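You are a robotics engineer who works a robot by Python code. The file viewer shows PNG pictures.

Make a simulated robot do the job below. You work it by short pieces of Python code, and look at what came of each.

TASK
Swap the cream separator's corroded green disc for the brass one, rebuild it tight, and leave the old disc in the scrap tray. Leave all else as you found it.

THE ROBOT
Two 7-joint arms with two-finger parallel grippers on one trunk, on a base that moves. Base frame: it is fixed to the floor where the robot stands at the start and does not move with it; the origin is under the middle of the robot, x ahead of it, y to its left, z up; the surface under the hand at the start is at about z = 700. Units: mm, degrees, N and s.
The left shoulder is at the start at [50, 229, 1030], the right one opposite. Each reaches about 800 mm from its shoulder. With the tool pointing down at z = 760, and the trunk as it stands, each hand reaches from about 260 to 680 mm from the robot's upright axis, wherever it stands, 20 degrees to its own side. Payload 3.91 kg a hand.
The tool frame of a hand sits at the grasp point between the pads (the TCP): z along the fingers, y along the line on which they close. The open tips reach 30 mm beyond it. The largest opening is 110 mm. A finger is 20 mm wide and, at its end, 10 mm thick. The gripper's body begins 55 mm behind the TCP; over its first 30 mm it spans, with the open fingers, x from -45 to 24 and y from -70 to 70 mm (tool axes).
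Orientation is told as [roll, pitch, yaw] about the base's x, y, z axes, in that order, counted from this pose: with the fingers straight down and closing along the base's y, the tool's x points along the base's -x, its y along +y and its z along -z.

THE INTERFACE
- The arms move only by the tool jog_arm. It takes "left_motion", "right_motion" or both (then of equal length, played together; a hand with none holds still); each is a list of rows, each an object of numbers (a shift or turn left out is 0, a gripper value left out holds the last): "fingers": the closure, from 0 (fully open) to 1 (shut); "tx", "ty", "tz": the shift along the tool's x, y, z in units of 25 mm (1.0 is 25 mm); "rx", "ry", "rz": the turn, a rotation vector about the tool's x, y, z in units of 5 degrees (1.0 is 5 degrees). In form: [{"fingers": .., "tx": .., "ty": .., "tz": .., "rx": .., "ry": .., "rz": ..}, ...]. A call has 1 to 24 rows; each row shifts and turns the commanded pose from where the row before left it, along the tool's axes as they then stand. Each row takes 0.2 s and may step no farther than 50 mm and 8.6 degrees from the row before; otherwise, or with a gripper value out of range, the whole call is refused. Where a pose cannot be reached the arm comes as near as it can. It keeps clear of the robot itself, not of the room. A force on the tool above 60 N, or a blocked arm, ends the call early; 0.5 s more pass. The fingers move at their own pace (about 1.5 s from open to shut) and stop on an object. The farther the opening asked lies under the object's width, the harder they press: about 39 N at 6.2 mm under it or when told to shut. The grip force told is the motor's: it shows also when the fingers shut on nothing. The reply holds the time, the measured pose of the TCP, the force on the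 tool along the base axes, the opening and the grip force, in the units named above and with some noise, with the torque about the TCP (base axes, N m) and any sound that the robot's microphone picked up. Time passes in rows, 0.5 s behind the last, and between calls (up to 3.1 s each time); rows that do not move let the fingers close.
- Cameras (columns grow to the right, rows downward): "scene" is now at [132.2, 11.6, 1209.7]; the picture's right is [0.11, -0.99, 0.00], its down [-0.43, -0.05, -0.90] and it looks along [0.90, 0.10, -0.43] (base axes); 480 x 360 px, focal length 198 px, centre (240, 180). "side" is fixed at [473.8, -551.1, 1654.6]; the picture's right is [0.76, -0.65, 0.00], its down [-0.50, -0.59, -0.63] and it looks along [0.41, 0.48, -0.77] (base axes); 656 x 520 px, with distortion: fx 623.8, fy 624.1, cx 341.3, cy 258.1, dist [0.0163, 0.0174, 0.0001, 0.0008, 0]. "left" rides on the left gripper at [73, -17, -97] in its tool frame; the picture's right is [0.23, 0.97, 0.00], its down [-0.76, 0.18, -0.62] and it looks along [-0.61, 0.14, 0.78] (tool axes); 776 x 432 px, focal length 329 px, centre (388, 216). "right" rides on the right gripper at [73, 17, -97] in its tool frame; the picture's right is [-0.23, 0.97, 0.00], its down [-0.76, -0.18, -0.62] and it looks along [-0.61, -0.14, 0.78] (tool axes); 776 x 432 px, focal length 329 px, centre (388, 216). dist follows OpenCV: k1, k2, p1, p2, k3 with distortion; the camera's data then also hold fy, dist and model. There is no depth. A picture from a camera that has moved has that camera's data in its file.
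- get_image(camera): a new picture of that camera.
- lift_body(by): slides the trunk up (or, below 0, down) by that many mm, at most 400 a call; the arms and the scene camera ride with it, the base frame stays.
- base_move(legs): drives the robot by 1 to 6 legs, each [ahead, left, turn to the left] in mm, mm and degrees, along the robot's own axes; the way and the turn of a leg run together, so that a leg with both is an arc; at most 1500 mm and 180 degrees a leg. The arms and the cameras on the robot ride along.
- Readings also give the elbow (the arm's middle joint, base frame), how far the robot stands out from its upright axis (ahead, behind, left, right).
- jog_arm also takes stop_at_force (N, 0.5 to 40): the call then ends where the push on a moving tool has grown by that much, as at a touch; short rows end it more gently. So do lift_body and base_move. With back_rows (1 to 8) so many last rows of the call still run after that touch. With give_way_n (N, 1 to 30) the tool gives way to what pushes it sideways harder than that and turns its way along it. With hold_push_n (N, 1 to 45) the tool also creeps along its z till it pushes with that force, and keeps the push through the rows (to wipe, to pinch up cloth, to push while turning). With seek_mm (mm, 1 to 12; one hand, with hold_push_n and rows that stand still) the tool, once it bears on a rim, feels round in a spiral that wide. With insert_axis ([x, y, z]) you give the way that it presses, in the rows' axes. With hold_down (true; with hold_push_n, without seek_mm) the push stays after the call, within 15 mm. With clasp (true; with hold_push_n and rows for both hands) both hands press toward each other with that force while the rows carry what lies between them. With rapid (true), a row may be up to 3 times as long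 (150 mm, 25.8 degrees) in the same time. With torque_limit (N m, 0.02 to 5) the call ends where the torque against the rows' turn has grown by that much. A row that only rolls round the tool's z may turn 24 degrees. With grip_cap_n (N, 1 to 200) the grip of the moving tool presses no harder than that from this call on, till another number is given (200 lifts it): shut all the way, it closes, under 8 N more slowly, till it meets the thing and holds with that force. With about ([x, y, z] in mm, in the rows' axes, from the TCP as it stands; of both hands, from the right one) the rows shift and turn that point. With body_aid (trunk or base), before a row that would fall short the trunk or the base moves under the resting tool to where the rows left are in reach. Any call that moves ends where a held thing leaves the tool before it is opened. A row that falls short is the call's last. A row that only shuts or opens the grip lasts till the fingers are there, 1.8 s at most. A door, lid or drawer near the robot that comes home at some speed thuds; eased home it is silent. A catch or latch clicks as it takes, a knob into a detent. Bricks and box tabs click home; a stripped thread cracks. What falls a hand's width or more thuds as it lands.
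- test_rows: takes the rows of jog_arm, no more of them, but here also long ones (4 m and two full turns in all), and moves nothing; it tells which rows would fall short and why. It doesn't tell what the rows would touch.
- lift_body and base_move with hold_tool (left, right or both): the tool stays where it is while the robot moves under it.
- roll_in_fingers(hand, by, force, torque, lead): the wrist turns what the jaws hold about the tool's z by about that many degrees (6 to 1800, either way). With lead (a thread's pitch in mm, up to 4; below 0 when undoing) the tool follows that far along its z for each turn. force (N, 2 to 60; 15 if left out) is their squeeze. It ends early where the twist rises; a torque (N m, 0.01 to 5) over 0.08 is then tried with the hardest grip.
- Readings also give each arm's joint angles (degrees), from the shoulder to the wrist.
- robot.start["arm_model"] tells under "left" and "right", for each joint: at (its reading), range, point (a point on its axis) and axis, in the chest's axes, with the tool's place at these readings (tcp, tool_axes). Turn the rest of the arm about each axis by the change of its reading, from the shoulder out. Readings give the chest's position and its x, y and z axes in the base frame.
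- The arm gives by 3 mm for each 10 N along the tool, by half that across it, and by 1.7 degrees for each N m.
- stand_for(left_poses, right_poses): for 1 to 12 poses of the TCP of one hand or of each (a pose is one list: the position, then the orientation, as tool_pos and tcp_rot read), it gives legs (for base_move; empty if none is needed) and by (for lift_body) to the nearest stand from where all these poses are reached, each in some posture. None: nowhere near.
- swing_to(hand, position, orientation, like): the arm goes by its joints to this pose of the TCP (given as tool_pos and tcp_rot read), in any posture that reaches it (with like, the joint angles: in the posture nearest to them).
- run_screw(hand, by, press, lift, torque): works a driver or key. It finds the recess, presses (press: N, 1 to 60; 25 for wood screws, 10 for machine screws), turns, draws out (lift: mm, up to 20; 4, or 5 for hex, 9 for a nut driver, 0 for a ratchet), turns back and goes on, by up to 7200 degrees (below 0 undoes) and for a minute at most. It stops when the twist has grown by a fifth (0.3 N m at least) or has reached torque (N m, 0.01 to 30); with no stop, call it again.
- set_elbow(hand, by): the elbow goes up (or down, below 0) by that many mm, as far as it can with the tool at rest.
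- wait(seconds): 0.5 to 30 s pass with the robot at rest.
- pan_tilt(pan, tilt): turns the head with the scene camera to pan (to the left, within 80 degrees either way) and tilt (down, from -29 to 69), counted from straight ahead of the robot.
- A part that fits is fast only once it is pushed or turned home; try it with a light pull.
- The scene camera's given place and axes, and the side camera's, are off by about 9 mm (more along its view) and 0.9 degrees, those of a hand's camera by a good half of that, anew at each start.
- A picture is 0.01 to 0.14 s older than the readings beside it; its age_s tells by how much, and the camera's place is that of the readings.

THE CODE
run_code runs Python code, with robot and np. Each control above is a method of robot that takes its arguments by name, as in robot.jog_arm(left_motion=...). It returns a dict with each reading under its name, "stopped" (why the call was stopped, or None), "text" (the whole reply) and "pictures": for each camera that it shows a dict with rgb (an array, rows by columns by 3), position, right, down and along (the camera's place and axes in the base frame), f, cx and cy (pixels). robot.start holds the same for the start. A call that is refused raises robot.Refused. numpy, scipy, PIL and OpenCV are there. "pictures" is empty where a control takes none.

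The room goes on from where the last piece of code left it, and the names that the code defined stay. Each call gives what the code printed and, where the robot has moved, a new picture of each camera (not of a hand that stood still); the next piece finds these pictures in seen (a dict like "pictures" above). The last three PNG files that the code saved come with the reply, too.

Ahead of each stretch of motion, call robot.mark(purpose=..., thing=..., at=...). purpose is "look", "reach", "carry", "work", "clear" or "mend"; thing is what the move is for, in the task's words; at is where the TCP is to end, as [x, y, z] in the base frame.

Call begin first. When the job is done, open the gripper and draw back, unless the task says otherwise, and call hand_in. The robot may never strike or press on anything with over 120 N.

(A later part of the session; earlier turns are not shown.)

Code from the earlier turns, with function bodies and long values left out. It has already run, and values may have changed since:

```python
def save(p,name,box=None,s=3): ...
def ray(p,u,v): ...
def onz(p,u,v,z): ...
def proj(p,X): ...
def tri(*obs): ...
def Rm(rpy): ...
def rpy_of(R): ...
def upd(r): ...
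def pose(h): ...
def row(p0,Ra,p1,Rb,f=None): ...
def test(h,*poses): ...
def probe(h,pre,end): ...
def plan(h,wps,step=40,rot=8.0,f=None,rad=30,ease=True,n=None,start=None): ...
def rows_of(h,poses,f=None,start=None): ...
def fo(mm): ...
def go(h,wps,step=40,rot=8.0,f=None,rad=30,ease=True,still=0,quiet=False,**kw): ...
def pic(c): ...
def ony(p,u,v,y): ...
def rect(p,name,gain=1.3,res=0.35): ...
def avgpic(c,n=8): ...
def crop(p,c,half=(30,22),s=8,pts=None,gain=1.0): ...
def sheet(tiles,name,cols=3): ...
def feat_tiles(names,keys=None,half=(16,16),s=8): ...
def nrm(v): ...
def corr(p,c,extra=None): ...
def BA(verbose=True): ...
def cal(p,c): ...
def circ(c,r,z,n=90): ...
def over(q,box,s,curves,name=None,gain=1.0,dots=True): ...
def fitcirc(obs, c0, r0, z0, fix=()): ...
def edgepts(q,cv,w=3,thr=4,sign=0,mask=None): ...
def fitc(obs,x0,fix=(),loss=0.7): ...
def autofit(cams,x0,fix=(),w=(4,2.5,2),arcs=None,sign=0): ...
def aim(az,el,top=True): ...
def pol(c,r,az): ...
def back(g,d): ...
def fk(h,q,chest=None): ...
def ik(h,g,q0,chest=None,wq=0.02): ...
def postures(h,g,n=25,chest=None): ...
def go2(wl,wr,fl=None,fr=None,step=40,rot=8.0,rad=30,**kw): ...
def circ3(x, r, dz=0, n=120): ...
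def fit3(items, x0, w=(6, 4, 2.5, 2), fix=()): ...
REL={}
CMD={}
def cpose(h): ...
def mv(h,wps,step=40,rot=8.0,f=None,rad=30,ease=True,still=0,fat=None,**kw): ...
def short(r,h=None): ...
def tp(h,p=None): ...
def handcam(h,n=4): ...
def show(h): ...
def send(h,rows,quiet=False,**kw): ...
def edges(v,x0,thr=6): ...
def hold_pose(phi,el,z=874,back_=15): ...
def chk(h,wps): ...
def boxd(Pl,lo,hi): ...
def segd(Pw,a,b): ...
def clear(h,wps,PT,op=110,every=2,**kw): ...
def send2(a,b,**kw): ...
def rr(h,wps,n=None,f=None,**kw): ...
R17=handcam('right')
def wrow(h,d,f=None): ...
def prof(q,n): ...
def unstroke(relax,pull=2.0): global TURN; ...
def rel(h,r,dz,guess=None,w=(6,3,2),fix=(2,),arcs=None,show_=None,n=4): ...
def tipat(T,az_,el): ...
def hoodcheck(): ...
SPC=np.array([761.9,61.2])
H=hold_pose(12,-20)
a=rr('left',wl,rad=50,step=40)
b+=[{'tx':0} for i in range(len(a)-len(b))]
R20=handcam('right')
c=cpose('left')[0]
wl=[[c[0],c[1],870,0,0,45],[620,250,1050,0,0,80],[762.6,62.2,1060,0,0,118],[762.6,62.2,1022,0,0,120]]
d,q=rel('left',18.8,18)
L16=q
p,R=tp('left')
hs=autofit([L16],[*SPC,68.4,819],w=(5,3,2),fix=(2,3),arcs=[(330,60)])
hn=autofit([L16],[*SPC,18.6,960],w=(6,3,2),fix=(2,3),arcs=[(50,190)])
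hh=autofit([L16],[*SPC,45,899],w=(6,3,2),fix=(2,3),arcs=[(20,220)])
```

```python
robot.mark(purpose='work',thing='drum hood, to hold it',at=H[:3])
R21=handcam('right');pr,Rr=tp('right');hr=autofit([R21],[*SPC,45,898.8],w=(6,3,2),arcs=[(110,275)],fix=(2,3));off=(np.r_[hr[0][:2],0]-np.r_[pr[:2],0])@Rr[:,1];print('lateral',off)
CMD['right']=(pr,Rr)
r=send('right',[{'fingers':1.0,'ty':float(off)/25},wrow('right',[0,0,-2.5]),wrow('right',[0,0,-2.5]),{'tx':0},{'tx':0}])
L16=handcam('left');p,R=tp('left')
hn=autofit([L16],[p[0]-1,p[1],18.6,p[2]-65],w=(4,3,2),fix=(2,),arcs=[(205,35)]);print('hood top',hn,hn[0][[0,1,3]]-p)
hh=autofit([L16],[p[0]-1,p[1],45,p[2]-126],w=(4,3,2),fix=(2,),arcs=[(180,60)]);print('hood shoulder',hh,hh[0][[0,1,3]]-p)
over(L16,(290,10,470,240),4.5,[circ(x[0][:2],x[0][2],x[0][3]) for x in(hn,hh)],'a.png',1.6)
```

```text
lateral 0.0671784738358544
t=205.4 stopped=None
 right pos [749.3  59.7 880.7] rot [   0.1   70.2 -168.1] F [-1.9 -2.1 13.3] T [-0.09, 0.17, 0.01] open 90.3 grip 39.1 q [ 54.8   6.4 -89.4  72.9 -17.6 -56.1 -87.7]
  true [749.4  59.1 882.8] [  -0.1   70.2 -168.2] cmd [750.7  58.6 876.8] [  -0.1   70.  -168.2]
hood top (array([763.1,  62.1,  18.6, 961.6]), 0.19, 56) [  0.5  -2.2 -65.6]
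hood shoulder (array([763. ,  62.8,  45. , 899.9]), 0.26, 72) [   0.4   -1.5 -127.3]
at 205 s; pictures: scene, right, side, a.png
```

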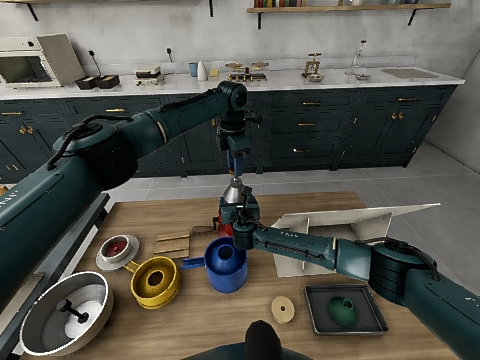

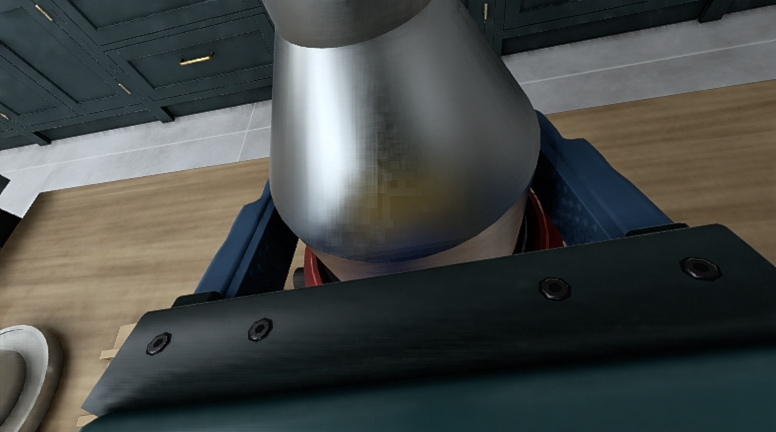

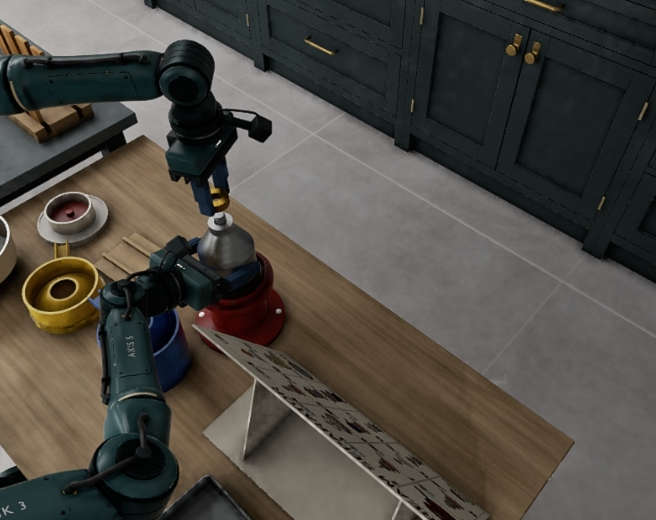

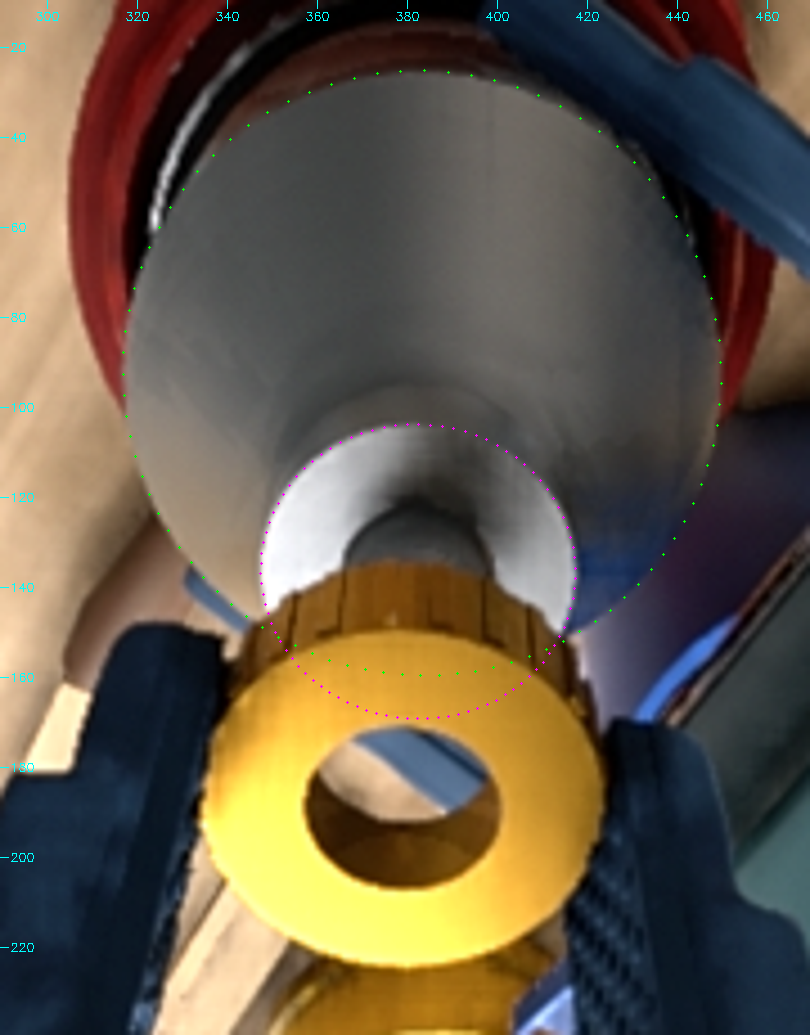

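```python
CMD['left']=tp('left');c=CMD['left'][0]
robot.mark(purpose='carry',thing='drum nut',at=[763,62.5,1003])
r=mv('left',[[c[0]+0.8,c[1]-1.7,c[2]-10,0,0,120],[c[0]+0.8,c[1]-1.7,c[2]-29,0,0,120]],step=4,ease=False,rad=1,stop_at_force=5)
def nutcheck(name='a.png'):
    q=handcam('left');p,R=tp('left')
    a=autofit([q],[p[0],p[1],18.8,p[2]-18],w=(5,3,2),fix=(2,));X=a[0][[0,1,3]]
    print('nut rel tool',R.T@(X-p));prof(q,'')
    over(q,(320,100,440,240),6,[],name,gain=1.4);return q
q=nutcheck();short(r,'right')
```

```text
t=207.8 stopped=stopped in row 8 (left hand): the force on the tool changed by as much as was asked; the commanded pose now lies on the row's line, as far along as the tool got
 left pos [ 761.7   62.7 1000.3] rot [ -0.1  -0.3 119.7] F [-1.3  3.1  1.4] T [0.04, 0.05, -0.02] open 36.9 grip 39.0 q [ 87.2   4.7 -85.3  43.9  84.6 -91.4 158.9]
  true [ 762.5   62.2 1000.9] [ -0.1  -0.3 120. ] cmd [ 762.5   62.2 1000.9] [ -0.1  -0.3 120. ]
nut rel tool [-0.3  0.3 18.3]
 [(126.81, -17), (135.09, 12), (148.76, -5), (150.96, 22), (172.64, -13), (179.1, -14), (190.88, 84), (193.16, -82), (208.18, 71), (210.5, -6), (222.47, 5), (224.97, -53), (229.71, -8)]
  rb [(135.29, 13), (150.85, 11), (172.08, -31), (207.7, 45), (225.18, -19)]
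t=207.8 stopped=stopped in row 8 (left hand): the force on the tool changed by as much as was asked; the commanded pose now lies on the row's line, as far along as the tool got
 right pos [749.7  59.3 880.7] rot [  -0.2   70.4 -168.7] F [-1.5 -2.   2.4] T [0.02, 0.11, -0.02] open 90.3 grip 39.0 q [ 54.8   6.5 -89.3  73.1 -17.6 -56.2 -87.5]
at 208 s; pictures: scene, left, side, a.png
```

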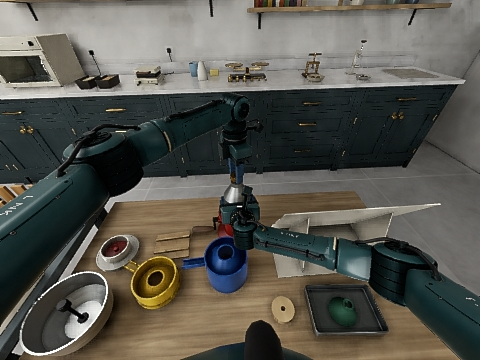

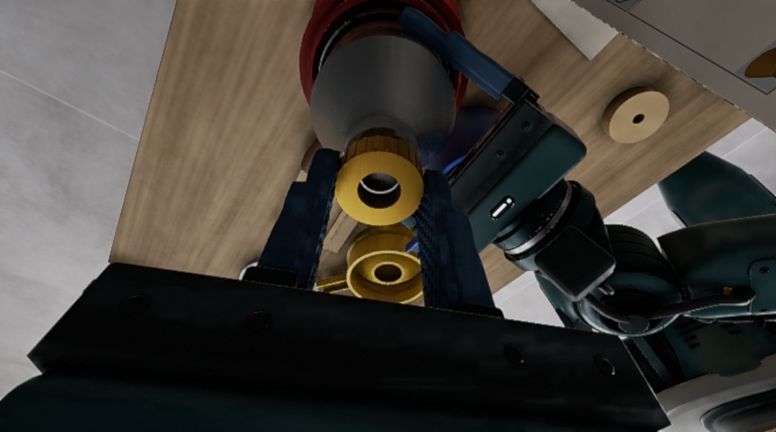

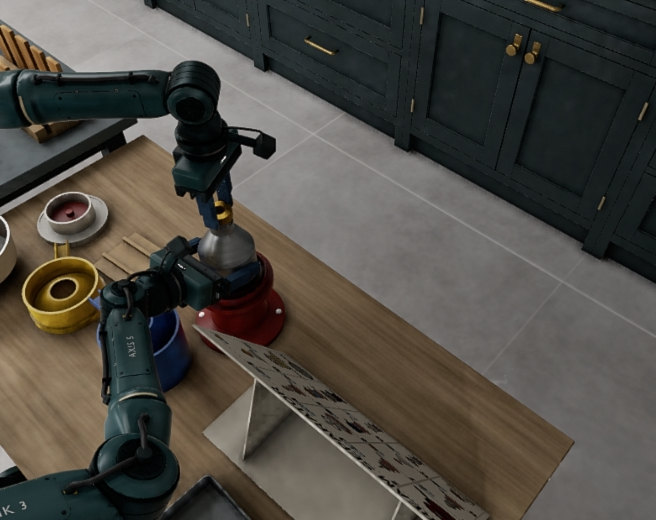

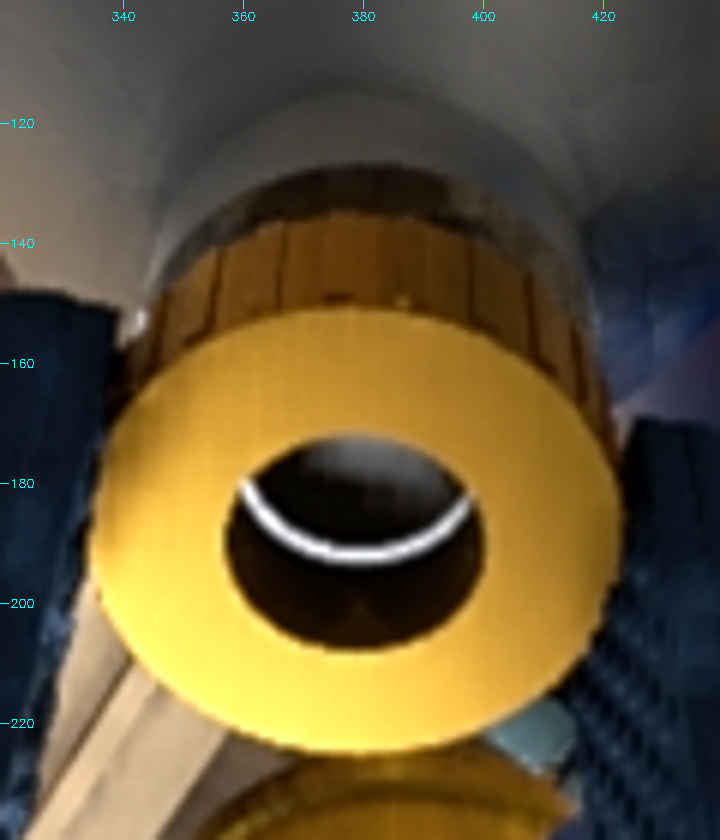

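```python
robot.mark(purpose='work',thing='drum nut',at=[762.5,62.2,992])
CMD['right']=tp('right')
r=send2([{'tz':1.0/25}],[wrow('right',[0,0,-2.8])])
r=send('left',[{'rz':320/16/5,'tz':(2.5*320/360)/16/25} for i in range(16)]+[{'tx':0},{'tx':0}],torque_limit=0.35)
q=nutcheck();short(r,'right')
```

```text
t=208.2 stopped=None
 left pos [ 761.2   62.8 1000.3] rot [ -0.2  -0.2 119.7] F [-1.2  2.8  1.9] T [0.07, 0.06, -0.02] open 36.9 grip 38.6 q [ 87.1   4.9 -85.3  44.2  84.5 -91.2 159. ]
 right pos [749.6  59.4 880.6] rot [   0.    70.5 -168.2] F [-2.8 -2.7  8. ] T [0.04, 0.14, 0.0] open 90.3 grip 39.0 q [ 54.7   6.4 -89.3  72.8 -17.9 -56.1 -87.4]
  true [ 762.7   62.9 1001.5] [ -0.4  -0.2 119.9] cmd [762.5  62.2 999.9] [ -0.1  -0.3 120. ]
  true [750.8  58.5 882.4] [  -0.5   70.5 -168.9] cmd [750.   58.8 880. ] [  -0.3   70.3 -168.5]
t=212.0 stopped=None
 left pos [762.1  63.1 999.1] rot [ -0.2   0.1 159.7] F [-1.3  2.7  1.1] T [0.14, 0.09, -0.03] open 36.9 grip 39.0 q [  88.7    5.   -89.2   44.3   88.4  -89.7 -160.9]
  true [762.2  62.6 999.6] [ -0.2   0.  159.8] cmd [762.5  62.2 997.7] [ -0.3  -0.1 160. ]
nut rel tool [-0.4  0.4 18.5]
 [(116.59, 5), (128.76, -22), (134.85, 13), (149.38, 5), (151.41, -6), (172.19, -11), (208.32, 37), (224.9, -25)]
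  rb [(135.32, 13), (172.14, -15), (207.76, 27), (224.98, -29)]
t=212.0 stopped=None
 right pos [750.   59.5 880.6] rot [   0.1   70.4 -168.2] F [-1.5 -2.   8.2] T [-0.04, 0.14, -0.05] open 90.3 grip 38.7 q [ 55.    6.4 -89.2  73.2 -17.4 -56.5 -87.8]
at 212 s; pictures: scene, left, side, a.png
```

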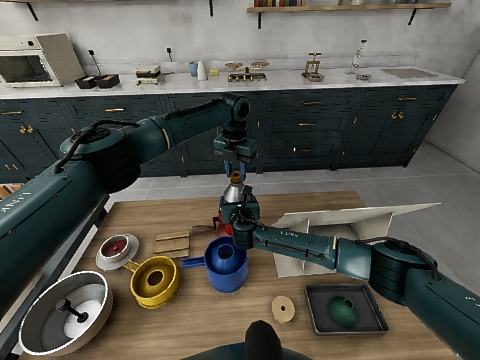

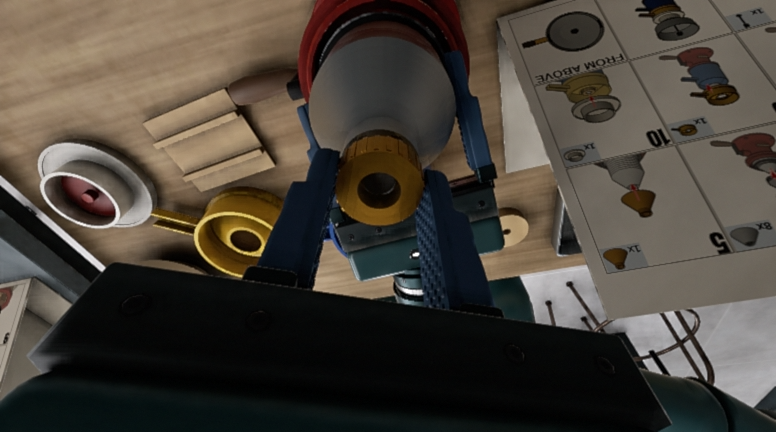

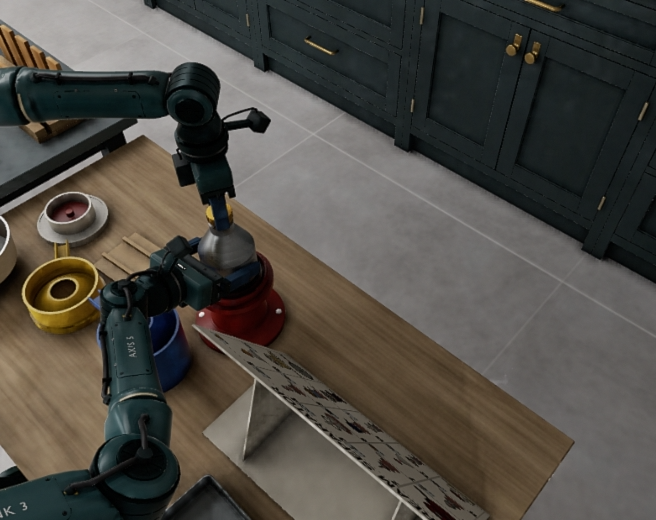

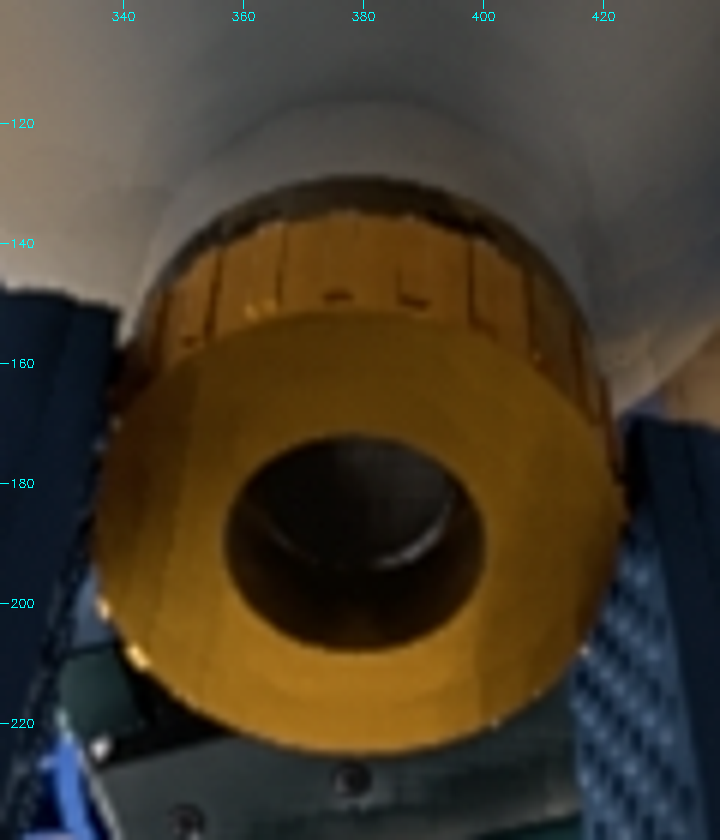

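```python
def instroke(relax=0.0,lim=0.3,deg=320):
    send('left',[{'fingers':fo(46),'tz':-relax/25}]+[{'rz':-deg/14/5} for i in range(14)]+[{'fingers':1.0}],quiet=True)
    r=send('left',[{'rz':deg/16/5,'tz':(2.5*deg/360)/16/25} for i in range(16)]+[{'tx':0},{'tx':0}],torque_limit=lim)
    q=nutcheck();short(r,'right');return r
r=instroke(0.8)
if not r['stopped']: r=instroke()
if not r['stopped']: r=instroke()
```

```text
t=220.5 stopped=None
 left pos [763.4  61.9 996.1] rot [ -0.3   0.1 160.1] F [1.9 2.9 0. ] T [0.05, -0.08, 0.04] open 37.0 grip 39.4 q [  87.9    4.8  -88.4   44.    87.2  -89.6 -160.8]
  true [763.5  61.2 995.4] [ -0.2   0.  160.1] cmd [762.5  62.2 996.3] [ -0.3  -0.1 160. ]
nut rel tool [-1.6  0.4 18. ]
 [(119.56, 5), (132.58, -25), (137.64, 16), (151.76, -6), (154.42, -5), (199.43, -23), (210.74, 27), (227.63, -27)]
  rb [(138.15, 13), (174.6, -16), (210.46, 25), (227.58, -30)]
t=220.5 stopped=None
 right pos [751.4  60.9 880.5] rot [   0.2   70.6 -168.1] F [-0.4 -2.3  7.9] T [0.04, 0.01, -0.02] open 90.3 grip 38.8 q [ 54.7   6.3 -89.3  72.6 -18.1 -56.1 -87.4]
t=228.9 stopped=None
 left pos [761.9  61.9 993.9] rot [ -0.2   0.3 159.9] F [4.4 1.  0.5] T [0.0, -0.19, 0.02] open 37.0 grip 38.5 q [  86.7    5.3  -86.3   45.    84.9  -89.9 -160.4]
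  true [763.5  62.2 994.5] [ -0.3   0.3 160. ] cmd [762.5  62.2 994.1] [ -0.3  -0.1 160. ]
nut rel tool [-1.4  0.3 19.3]
 [(119.54, 5), (132.75, -28), (136.71, 18), (152.26, -6), (173.63, 5), (201.03, -43), (209.15, 32), (225.66, -33)]
  rb [(136.54, 16), (173.12, -17), (208.63, 31), (225.74, -33)]
t=228.9 stopped=None
 right pos [751.2  61.  880.5] rot [   0.5   70.9 -167.8] F [-2.  -2.   7.6] T [-0.01, -0.19, -0.05] open 90.3 grip 39.0 q [ 54.4   6.1 -89.4  72.1 -19.  -55.9 -86.9]
t=236.8 stopped=None
 left pos [764.1  61.  993.7] rot [ -0.2   0.1 159.9] F [2.2 2.  0.7] T [-0.03, -0.19, 0.03] open 37.0 grip 39.3 q [  88.3    4.8  -90.4   43.9   88.9  -88.5 -160.8]
  true [764.4  62.3 994.1] [ -0.4   0.  160. ] cmd [762.5  62.2 991.9] [ -0.3  -0.1 160. ]
nut rel tool [-2.   0.3 19.7]
 [(135.61, -28), (137.39, 19), (153.49, -4), (173.97, -18), (176.48, 34), (199.61, -4), (202.8, 39), (204.49, -59), (209.29, 37), (225.79, -27)]
  rb [(137.46, 16), (174.31, -24), (208.72, 36), (225.88, -31)]
t=236.8 stopped=None
 right pos [751.4  61.  880.4] rot [   0.2   70.8 -168. ] F [-1.7 -0.3  8.5] T [0.07, -0.08, -0.01] open 90.3 grip 39.2 q [ 54.7   6.2 -89.4  72.5 -18.5 -56.1 -87.1]
at 237 s; pictures: scene, left, side, a.png
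```

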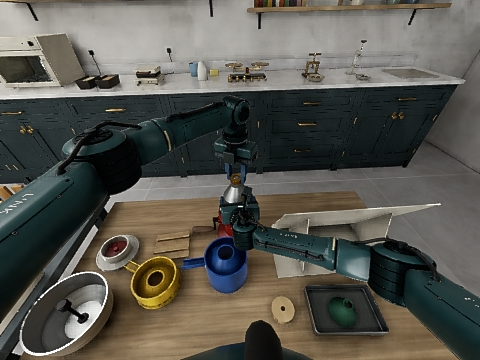

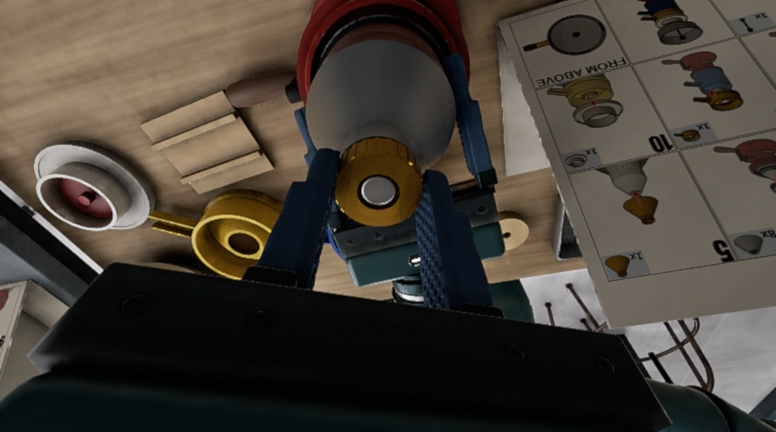

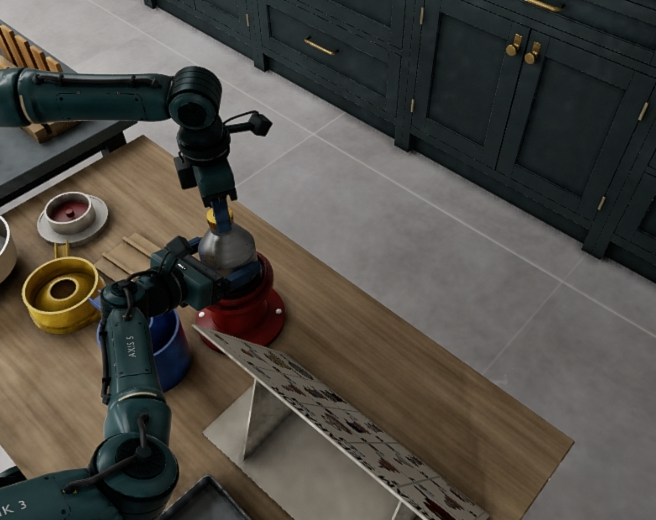

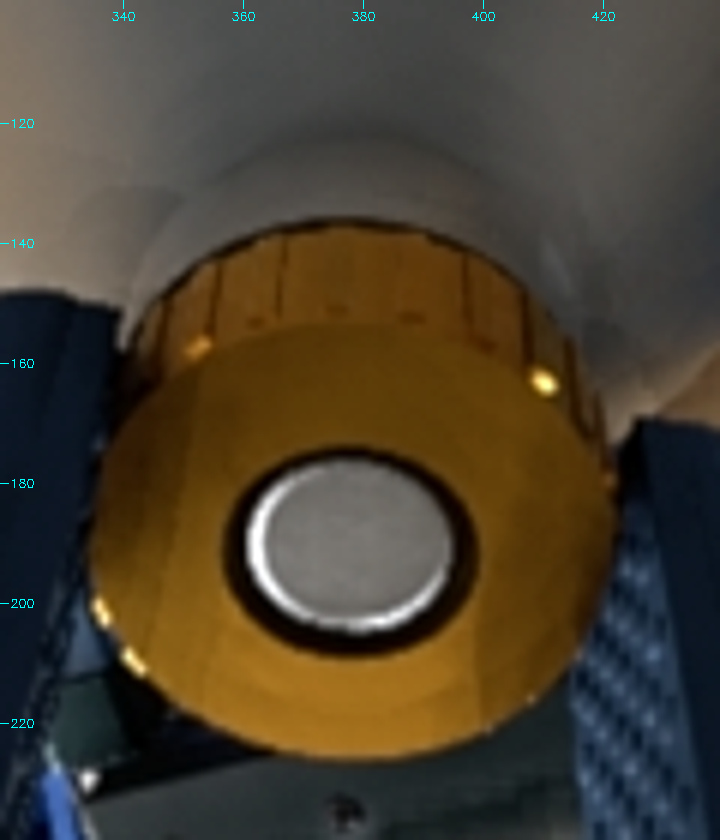

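```python
send('left',[{'fingers':fo(46),'tz':0.5/25}]+[{'rz':-300/13/5} for i in range(13)]+[{'fingers':1.0}],quiet=True)
r=send('left',[{'rz':12.5/5,'tz':(2.5*12.5/360)/25} for i in range(24)],torque_limit=0.3)
q=nutcheck();short(r,'right')
```

```text
t=244.2 stopped=stopped in row 16 (left hand): the torque grew by the amount asked; the commanded pose is now the measured one
 left pos [762.1  62.1 993.1] rot [  0.2   0.2 -73.9] F [ 0.6 -0.4 -0.2] T [-0.01, -0.04, -0.04] open 35.5 grip 39.1 q [ 86.6   5.1 -86.3  44.5  84.9 -90.  -34.5]
  true [762.9  63.5 993.2] [  0.2   0.2 -73.7] cmd [762.9  63.5 993.2] [  0.2   0.2 -73.7]
nut rel tool [-1.5  0.  20.5]
 [(123.47, -66), (136.65, -15), (151.62, -13), (172.14, 54), (177.48, -44), (204.28, -29), (208.16, 20), (224.31, 22)]
  rb [(136.93, 19), (171.38, -15), (207.67, 21)]
t=244.2 stopped=stopped in row 16 (left hand): the torque grew by the amount asked; the commanded pose is now the measured one
 right pos [751.5  61.1 880.3] rot [   0.3   70.7 -168.5] F [0.3 0.9 0.8] T [-0.13, 0.05, 0.07] open 90.3 grip 39.2 q [ 54.5   5.9 -89.4  72.1 -18.5 -56.4 -87. ]
at 244 s; pictures: scene, left, side, a.png
```

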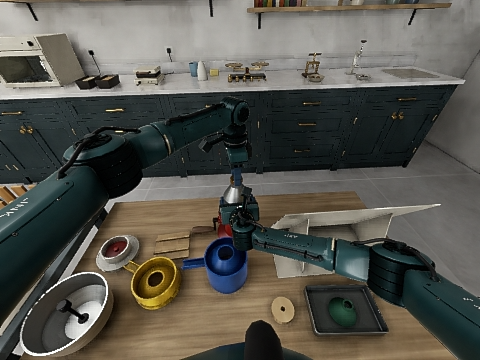

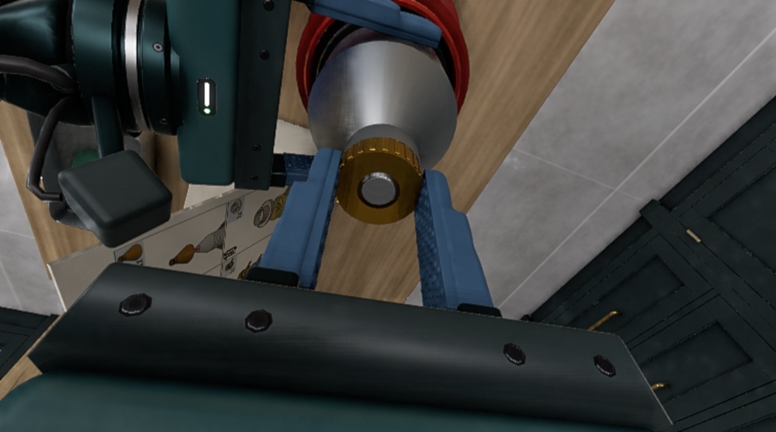

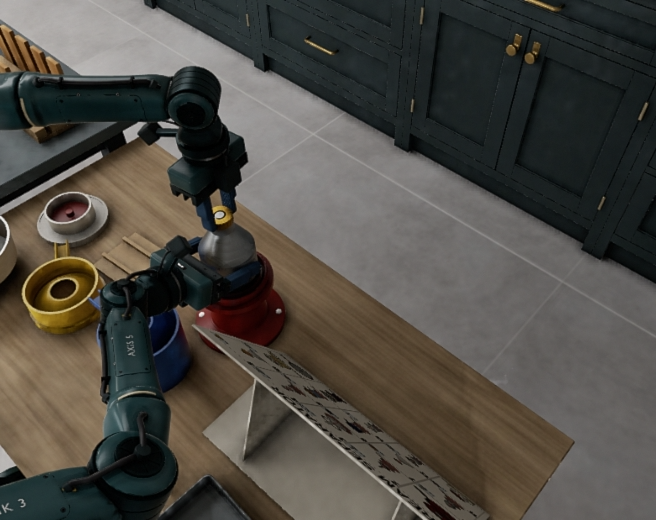

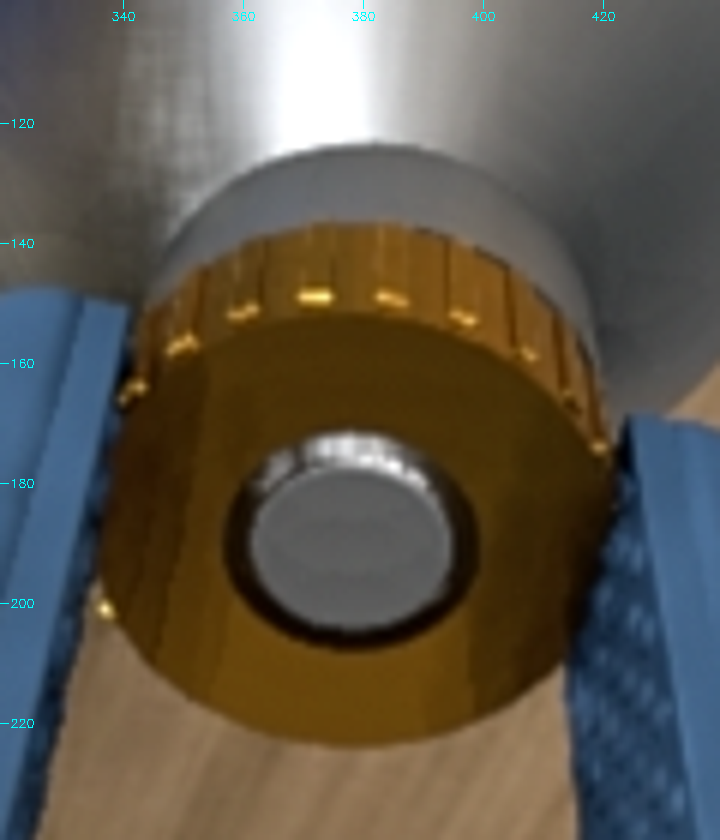

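```python
CMD['right']=tp('right')
r=send2([{'tx':0}],[wrow('right',[0,0,-4.0])])
r=send('left',[{'rz':1.0/5} for i in range(6)]+[{'tx':0},{'tx':0}],torque_limit=0.8);short(r,'right')
```

```text
t=244.7 stopped=None
 left pos [761.7  62.  993.1] rot [  0.3   0.2 -73.9] F [ 0.4  0.5 -0.6] T [0.0, -0.04, -0.05] open 35.7 grip 39.4 q [ 86.5   5.  -86.3  44.4  84.8 -89.9 -34.5]
 right pos [751.4  61.1 880.3] rot [   0.2   70.8 -168.6] F [-0.9 -0.7  8. ] T [-0.15, 0.12, 0.05] open 90.3 grip 38.9 q [ 54.5   5.8 -89.4  71.8 -18.7 -56.2 -86.8]
  true [762.6  63.3 993.3] [  0.3   0.2 -73.7] cmd [762.9  63.5 993.2] [  0.2   0.2 -73.7]
  true [751.   59.1 880.8] [  -0.    70.7 -168.8] cmd [751.4  58.4 877.9] [   0.    70.7 -168.7]
t=247.2 stopped=None
 left pos [761.9  61.7 993.1] rot [  0.2   0.3 -78.7] F [2.7 0.5 1. ] T [0.07, 0.0, 0.61] open 35.7 grip 39.3 q [ 86.5   4.9 -86.2  44.2  84.6 -90.  -39.4]
  true [763.4  63.  994.5] [  0.4   0.2 -78.6] cmd [762.9  63.5 993.2] [  0.2   0.2 -79.7]
t=247.2 stopped=None
 right pos [751.5  61.1 880.2] rot [  -0.1   71.  -169.7] F [-2.2 -1.   7.8] T [-0.11, 0.04, -0.44] open 90.3 grip 39.4 q [ 54.2   5.4 -89.2  71.5 -19.2 -57.2 -86.3]
at 247 s; pictures: scene, left, side
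```

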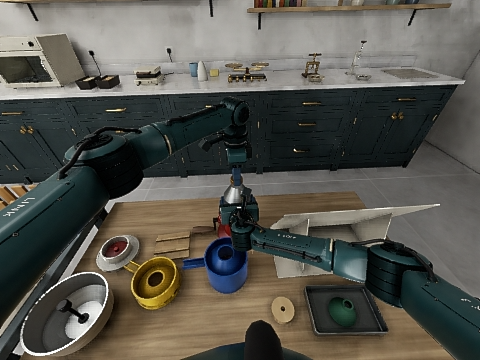

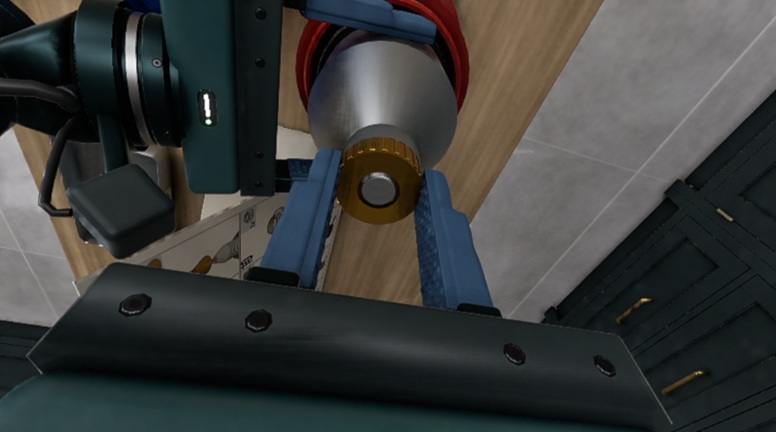

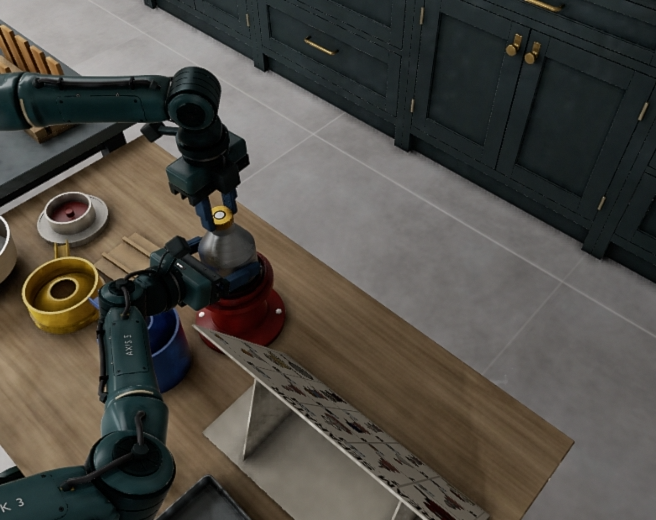

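```python
r=send('left',[{'rz':0.75/5} for i in range(4)]+[{'tx':0},{'tx':0}],torque_limit=0.5);short(r,'right');q=nutcheck()
```

```text
t=248.5 stopped=None
 left pos [762.5  62.1 993. ] rot [  0.    0.2 -81.4] F [-0.3 -1.6  0. ] T [0.01, 0.08, 0.61] open 35.7 grip 38.9 q [ 86.4   4.8 -86.   43.8  84.6 -90.1 -42.6]
  true [762.9  62.7 992.2] [  0.    0.2 -81.3] cmd [762.9  63.5 993.2] [  0.2   0.2 -82.7]
t=248.5 stopped=None
 right pos [751.6  61.3 880.2] rot [   0.3   70.8 -169.6] F [-0.7  1.7  7.8] T [-0.19, 0.07, -0.54] open 90.3 grip 39.1 q [ 54.3   5.2 -89.2  71.4 -18.9 -57.4 -86.6]
nut rel tool [-1.4 -0.  20.4]
 [(123.25, -48), (136.67, -15), (151.62, -15), (172.17, 52), (177.42, -51), (204.35, -30), (208.16, 21), (224.32, 16)]
  rb [(136.84, 20), (171.46, -13), (207.66, 23), (223.92, -8)]
at 249 s; pictures: scene, side, a.png
```

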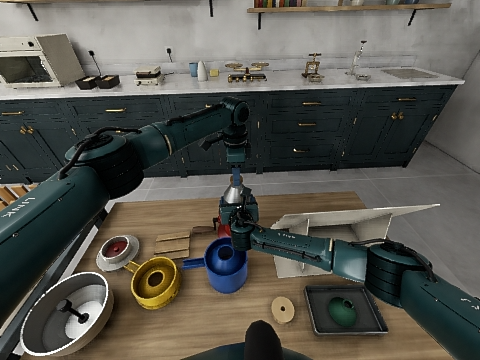

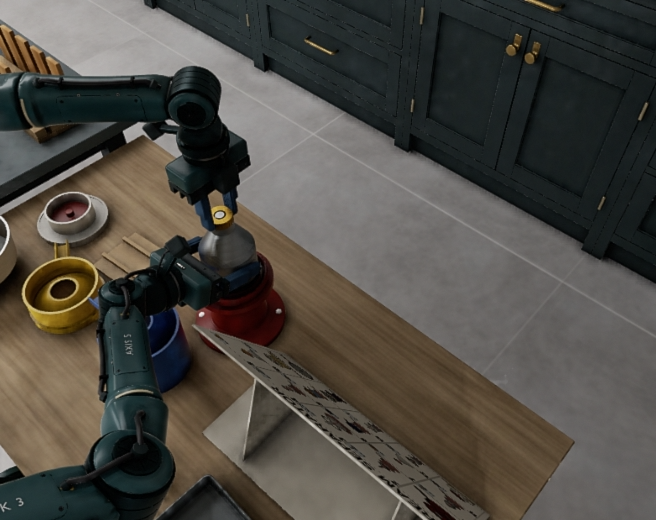

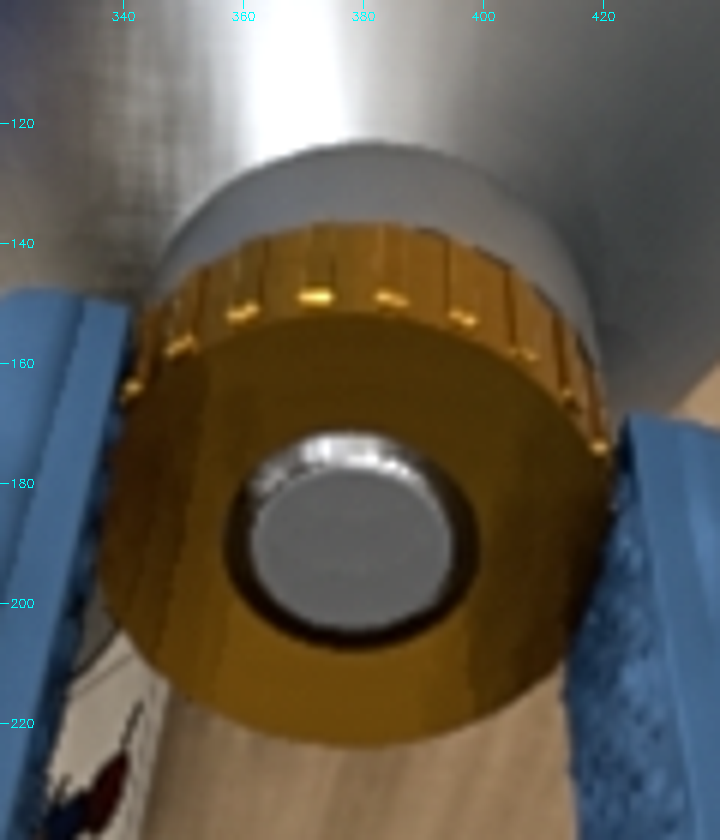

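```python
r=send2([{'tx':0},{'tx':0},{'tx':0}],[wrow('right',[0,0,-3.5]),{'tx':0},{'tx':0}])
r=send('left',[{'rz':0.6/5} for i in range(8)]+[{'tx':0},{'tx':0}],torque_limit=0.25);short(r,'right');q=nutcheck()
```

```text
t=249.9 stopped=None
 left pos [762.9  62.5 993.6] rot [  0.    0.2 -81.8] F [-1.8 -1.1  0.6] T [-0.08, 0.1, 0.51] open 35.7 grip 38.9 q [ 86.4   4.6 -86.   43.3  84.7 -90.1 -43.2]
 right pos [751.7  61.3 880. ] rot [   0.2   71.2 -169.6] F [-2.4  0.5 13.3] T [-0.24, 0.07, -0.48] open 90.3 grip 38.7 q [ 54.1   5.2 -89.2  71.1 -19.5 -57.1 -86.2]
  true [762.5  63.6 993.3] [  0.    0.2 -81.6] cmd [762.9  63.5 993.2] [  0.2   0.2 -82.7]
  true [751.7  58.5 881.2] [  -0.2   71.2 -169.9] cmd [751.4  58.4 874.4] [   0.    70.7 -168.7]
t=254.1 stopped=None
 left pos [762.9  62.6 993.6] rot [  0.1   0.2 -86.4] F [0.3 0.5 1.9] T [0.0, 0.09, 0.45] open 35.7 grip 38.4 q [ 86.3   4.6 -85.8  43.2  84.5 -90.1 -47.8]
  true [763.8  62.7 992.3] [  0.    0.1 -86.3] cmd [762.9  63.5 993.2] [  0.1   0.3 -87.5]
t=254.1 stopped=None
 right pos [751.7  61.3 880. ] rot [   0.2   71.3 -169.7] F [ 0.1  0.2 12.8] T [-0.14, -0.05, -0.6] open 90.3 grip 38.8 q [ 54.1   5.1 -89.2  70.9 -19.7 -57.2 -86.1]
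nut rel tool [-1.6  0.  20.5]
 [(122.94, -36), (136.69, -14), (151.62, -14), (172.15, 47), (175.91, 27), (177.48, -51), (204.44, -29), (208.16, 20), (224.36, 17)]
  rb [(136.9, 19), (171.49, -14), (207.65, 23), (223.96, -8)]
at 254 s; pictures: scene, left, side, a.png
```

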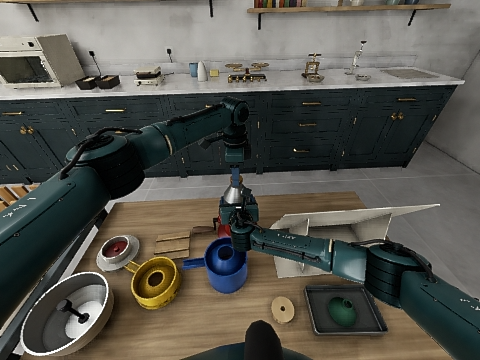

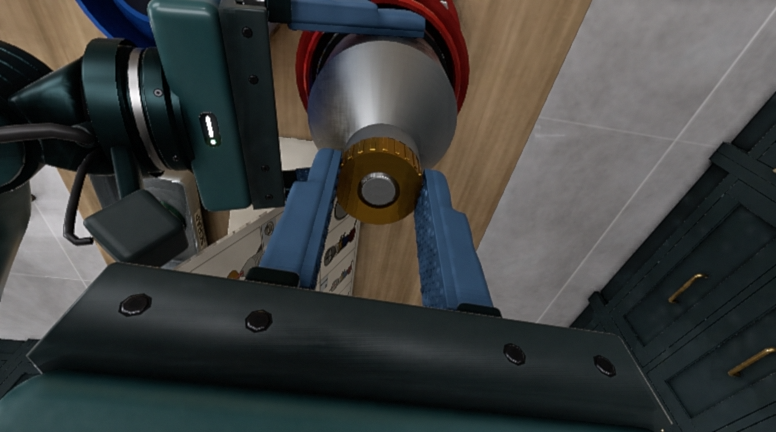

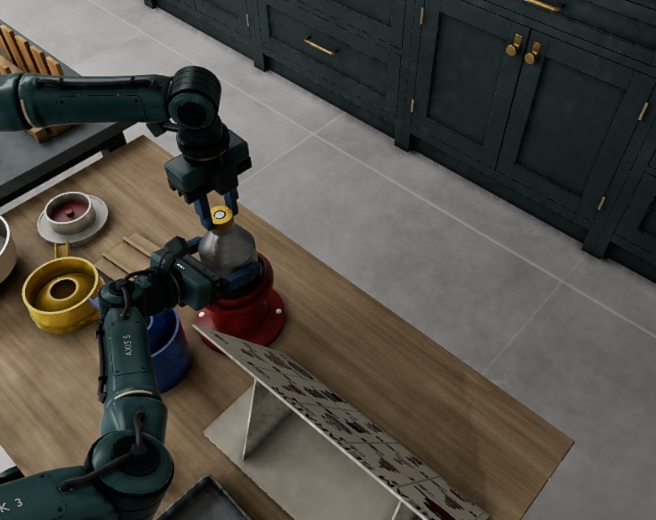

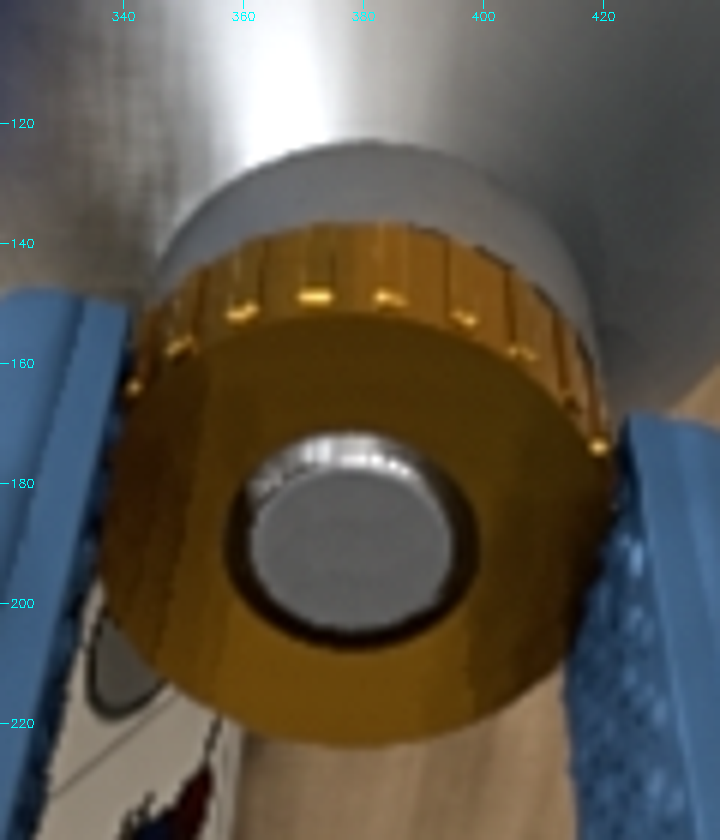

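```python
r=send('left',[{'rz':1.5/5} for i in range(16)]+[{'tx':0},{'tx':0}],torque_limit=0.35);short(r,'right');q=nutcheck()
```

```text
t=257.2 stopped=stopped in row 6 (left hand): the torque grew by the amount asked; the commanded pose is now the measured one
 left pos [763.1  62.7 993.5] rot [ -0.1   0.1 -93.9] F [-1.1  0.9  0.9] T [0.03, 0.02, -0.1] open 35.7 grip 38.9 q [ 86.2   4.7 -85.3  43.6  84.1 -90.3 -55.2]
  true [764.2  63.7 991.9] [  0.1   0.2 -93.9] cmd [764.2  63.7 991.9] [  0.1   0.2 -93.9]
t=257.2 stopped=stopped in row 6 (left hand): the torque grew by the amount asked; the commanded pose is now the measured one
 right pos [751.8  61.3 880. ] rot [   0.2   71.3 -169.8] F [-1.8  0.1  1.5] T [-0.01, 0.03, 0.02] open 90.3 grip 39.3 q [ 54.1   5.1 -89.2  71.1 -19.6 -57.5 -86.1]
nut rel tool [-1.6  0.  20.4]
 [(122.88, -28), (136.82, -12), (148.58, 4), (151.6, -13), (172.27, 49), (175.74, 37), (177.52, -52), (204.63, -31), (208.2, 22), (224.37, 14)]
  rb [(136.94, 18), (171.57, -14), (207.66, 23), (224.08, -15)]
at 257 s; pictures: scene, left, side, a.png
```

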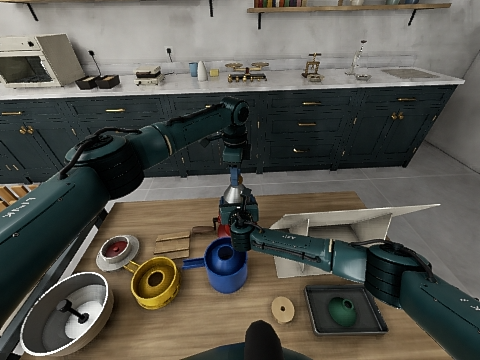

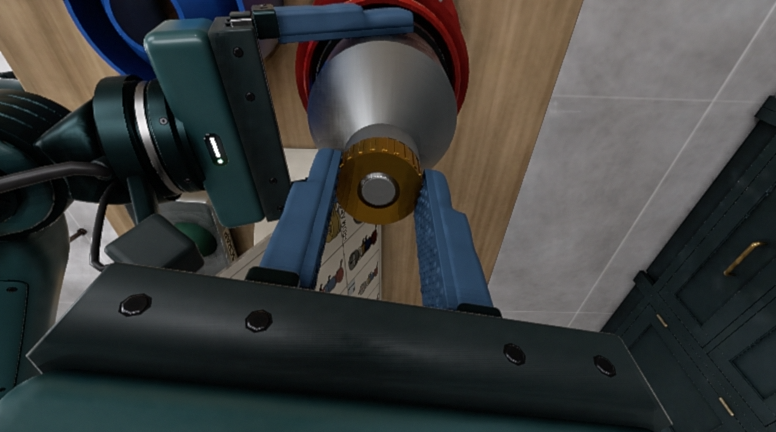

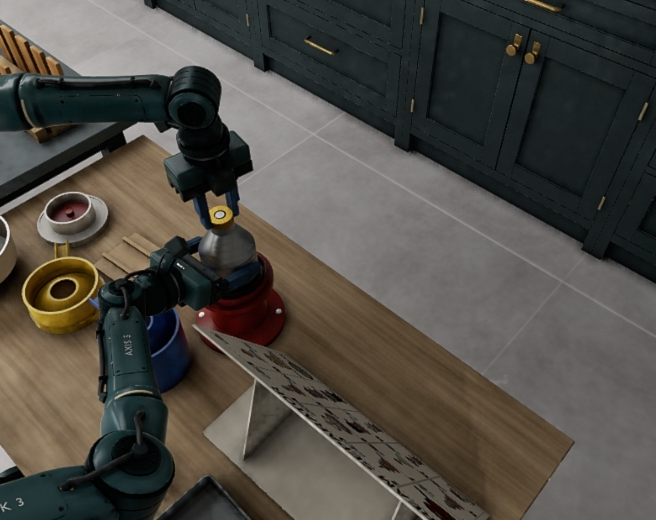

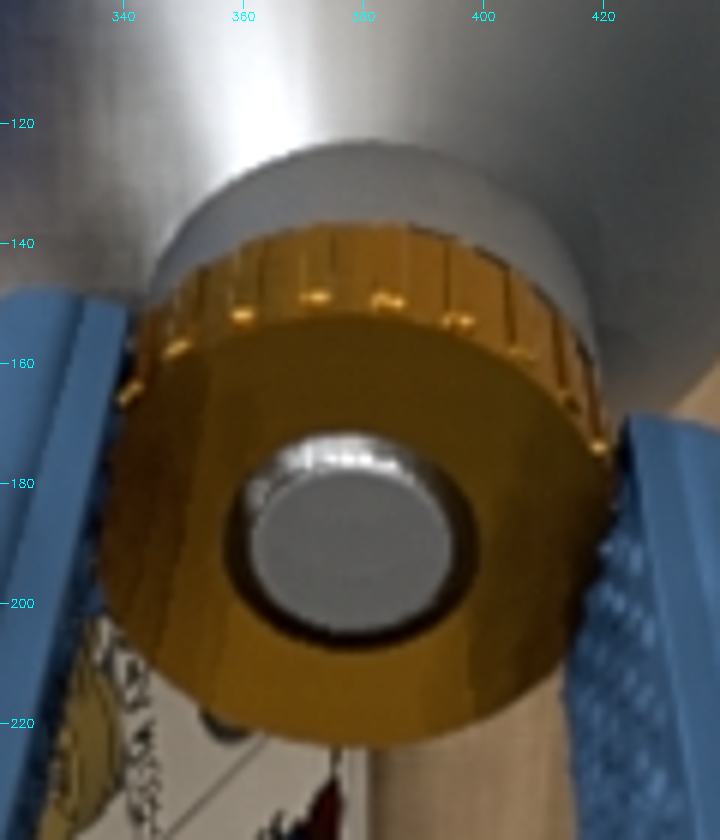

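```python
CMD['right']=tp('right')
r=send2([{'tx':0}],[wrow('right',[0,0,-5.0])])
r=send('left',[{'rz':0.8/5} for i in range(5)]+[{'tx':0},{'tx':0}],torque_limit=0.95);short(r,'right');q=nutcheck()
```

```text
t=257.5 stopped=None
 left pos [763.   62.7 993.5] rot [  0.    0.1 -93.8] F [-0.4  0.3  0. ] T [0.03, -0.02, -0.15] open 35.7 grip 39.5 q [ 86.1   4.7 -85.4  43.5  84.1 -90.2 -55.2]
 right pos [751.   60.7 879.9] rot [   0.2   71.4 -169.9] F [-1.2 -0.8  9.3] T [-0.04, 0.22, -0.02] open 90.3 grip 38.6 q [ 54.    5.1 -89.2  71.  -19.8 -57.3 -86. ]
  true [764.1  63.7 991.9] [  0.1   0.2 -93.8] cmd [764.2  63.7 991.9] [  0.1   0.2 -93.9]
  true [752.2  58.9 881.4] [  -0.1   71.3 -170.1] cmd [752.2  58.9 876.5] [  -0.1   71.3 -170.1]
t=259.8 stopped=None
 left pos [763.   62.7 993.5] rot [  0.1   0.2 -96.2] F [-0.6  0.3  0.2] T [-0.02, 0.03, 0.7] open 35.7 grip 38.5 q [ 86.1   4.7 -85.2  43.5  83.9 -90.3 -57.6]
  true [763.2  64.  992.1] [  0.1   0.1 -96.1] cmd [764.2  63.7 991.9] [  0.1   0.2 -97.9]
t=259.8 stopped=None
 right pos [751.   61.1 879.9] rot [   0.1   71.6 -171.3] F [-2.2 -1.4 11.3] T [-0.08, 0.13, -0.71] open 90.3 grip 38.5 q [ 53.7   4.2 -88.9  70.2 -20.2 -58.8 -85.7]
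nut rel tool [-1.5 -0.  20.2]
 [(122.85, -28), (136.78, -12), (151.57, -12), (172.27, 46), (175.79, 46), (177.34, -51), (204.67, -31), (208.21, 21), (224.32, 20)]
  rb [(136.96, 17), (171.61, -14), (207.66, 23), (223.87, -14)]
at 260 s; pictures: scene, side, a.png
```

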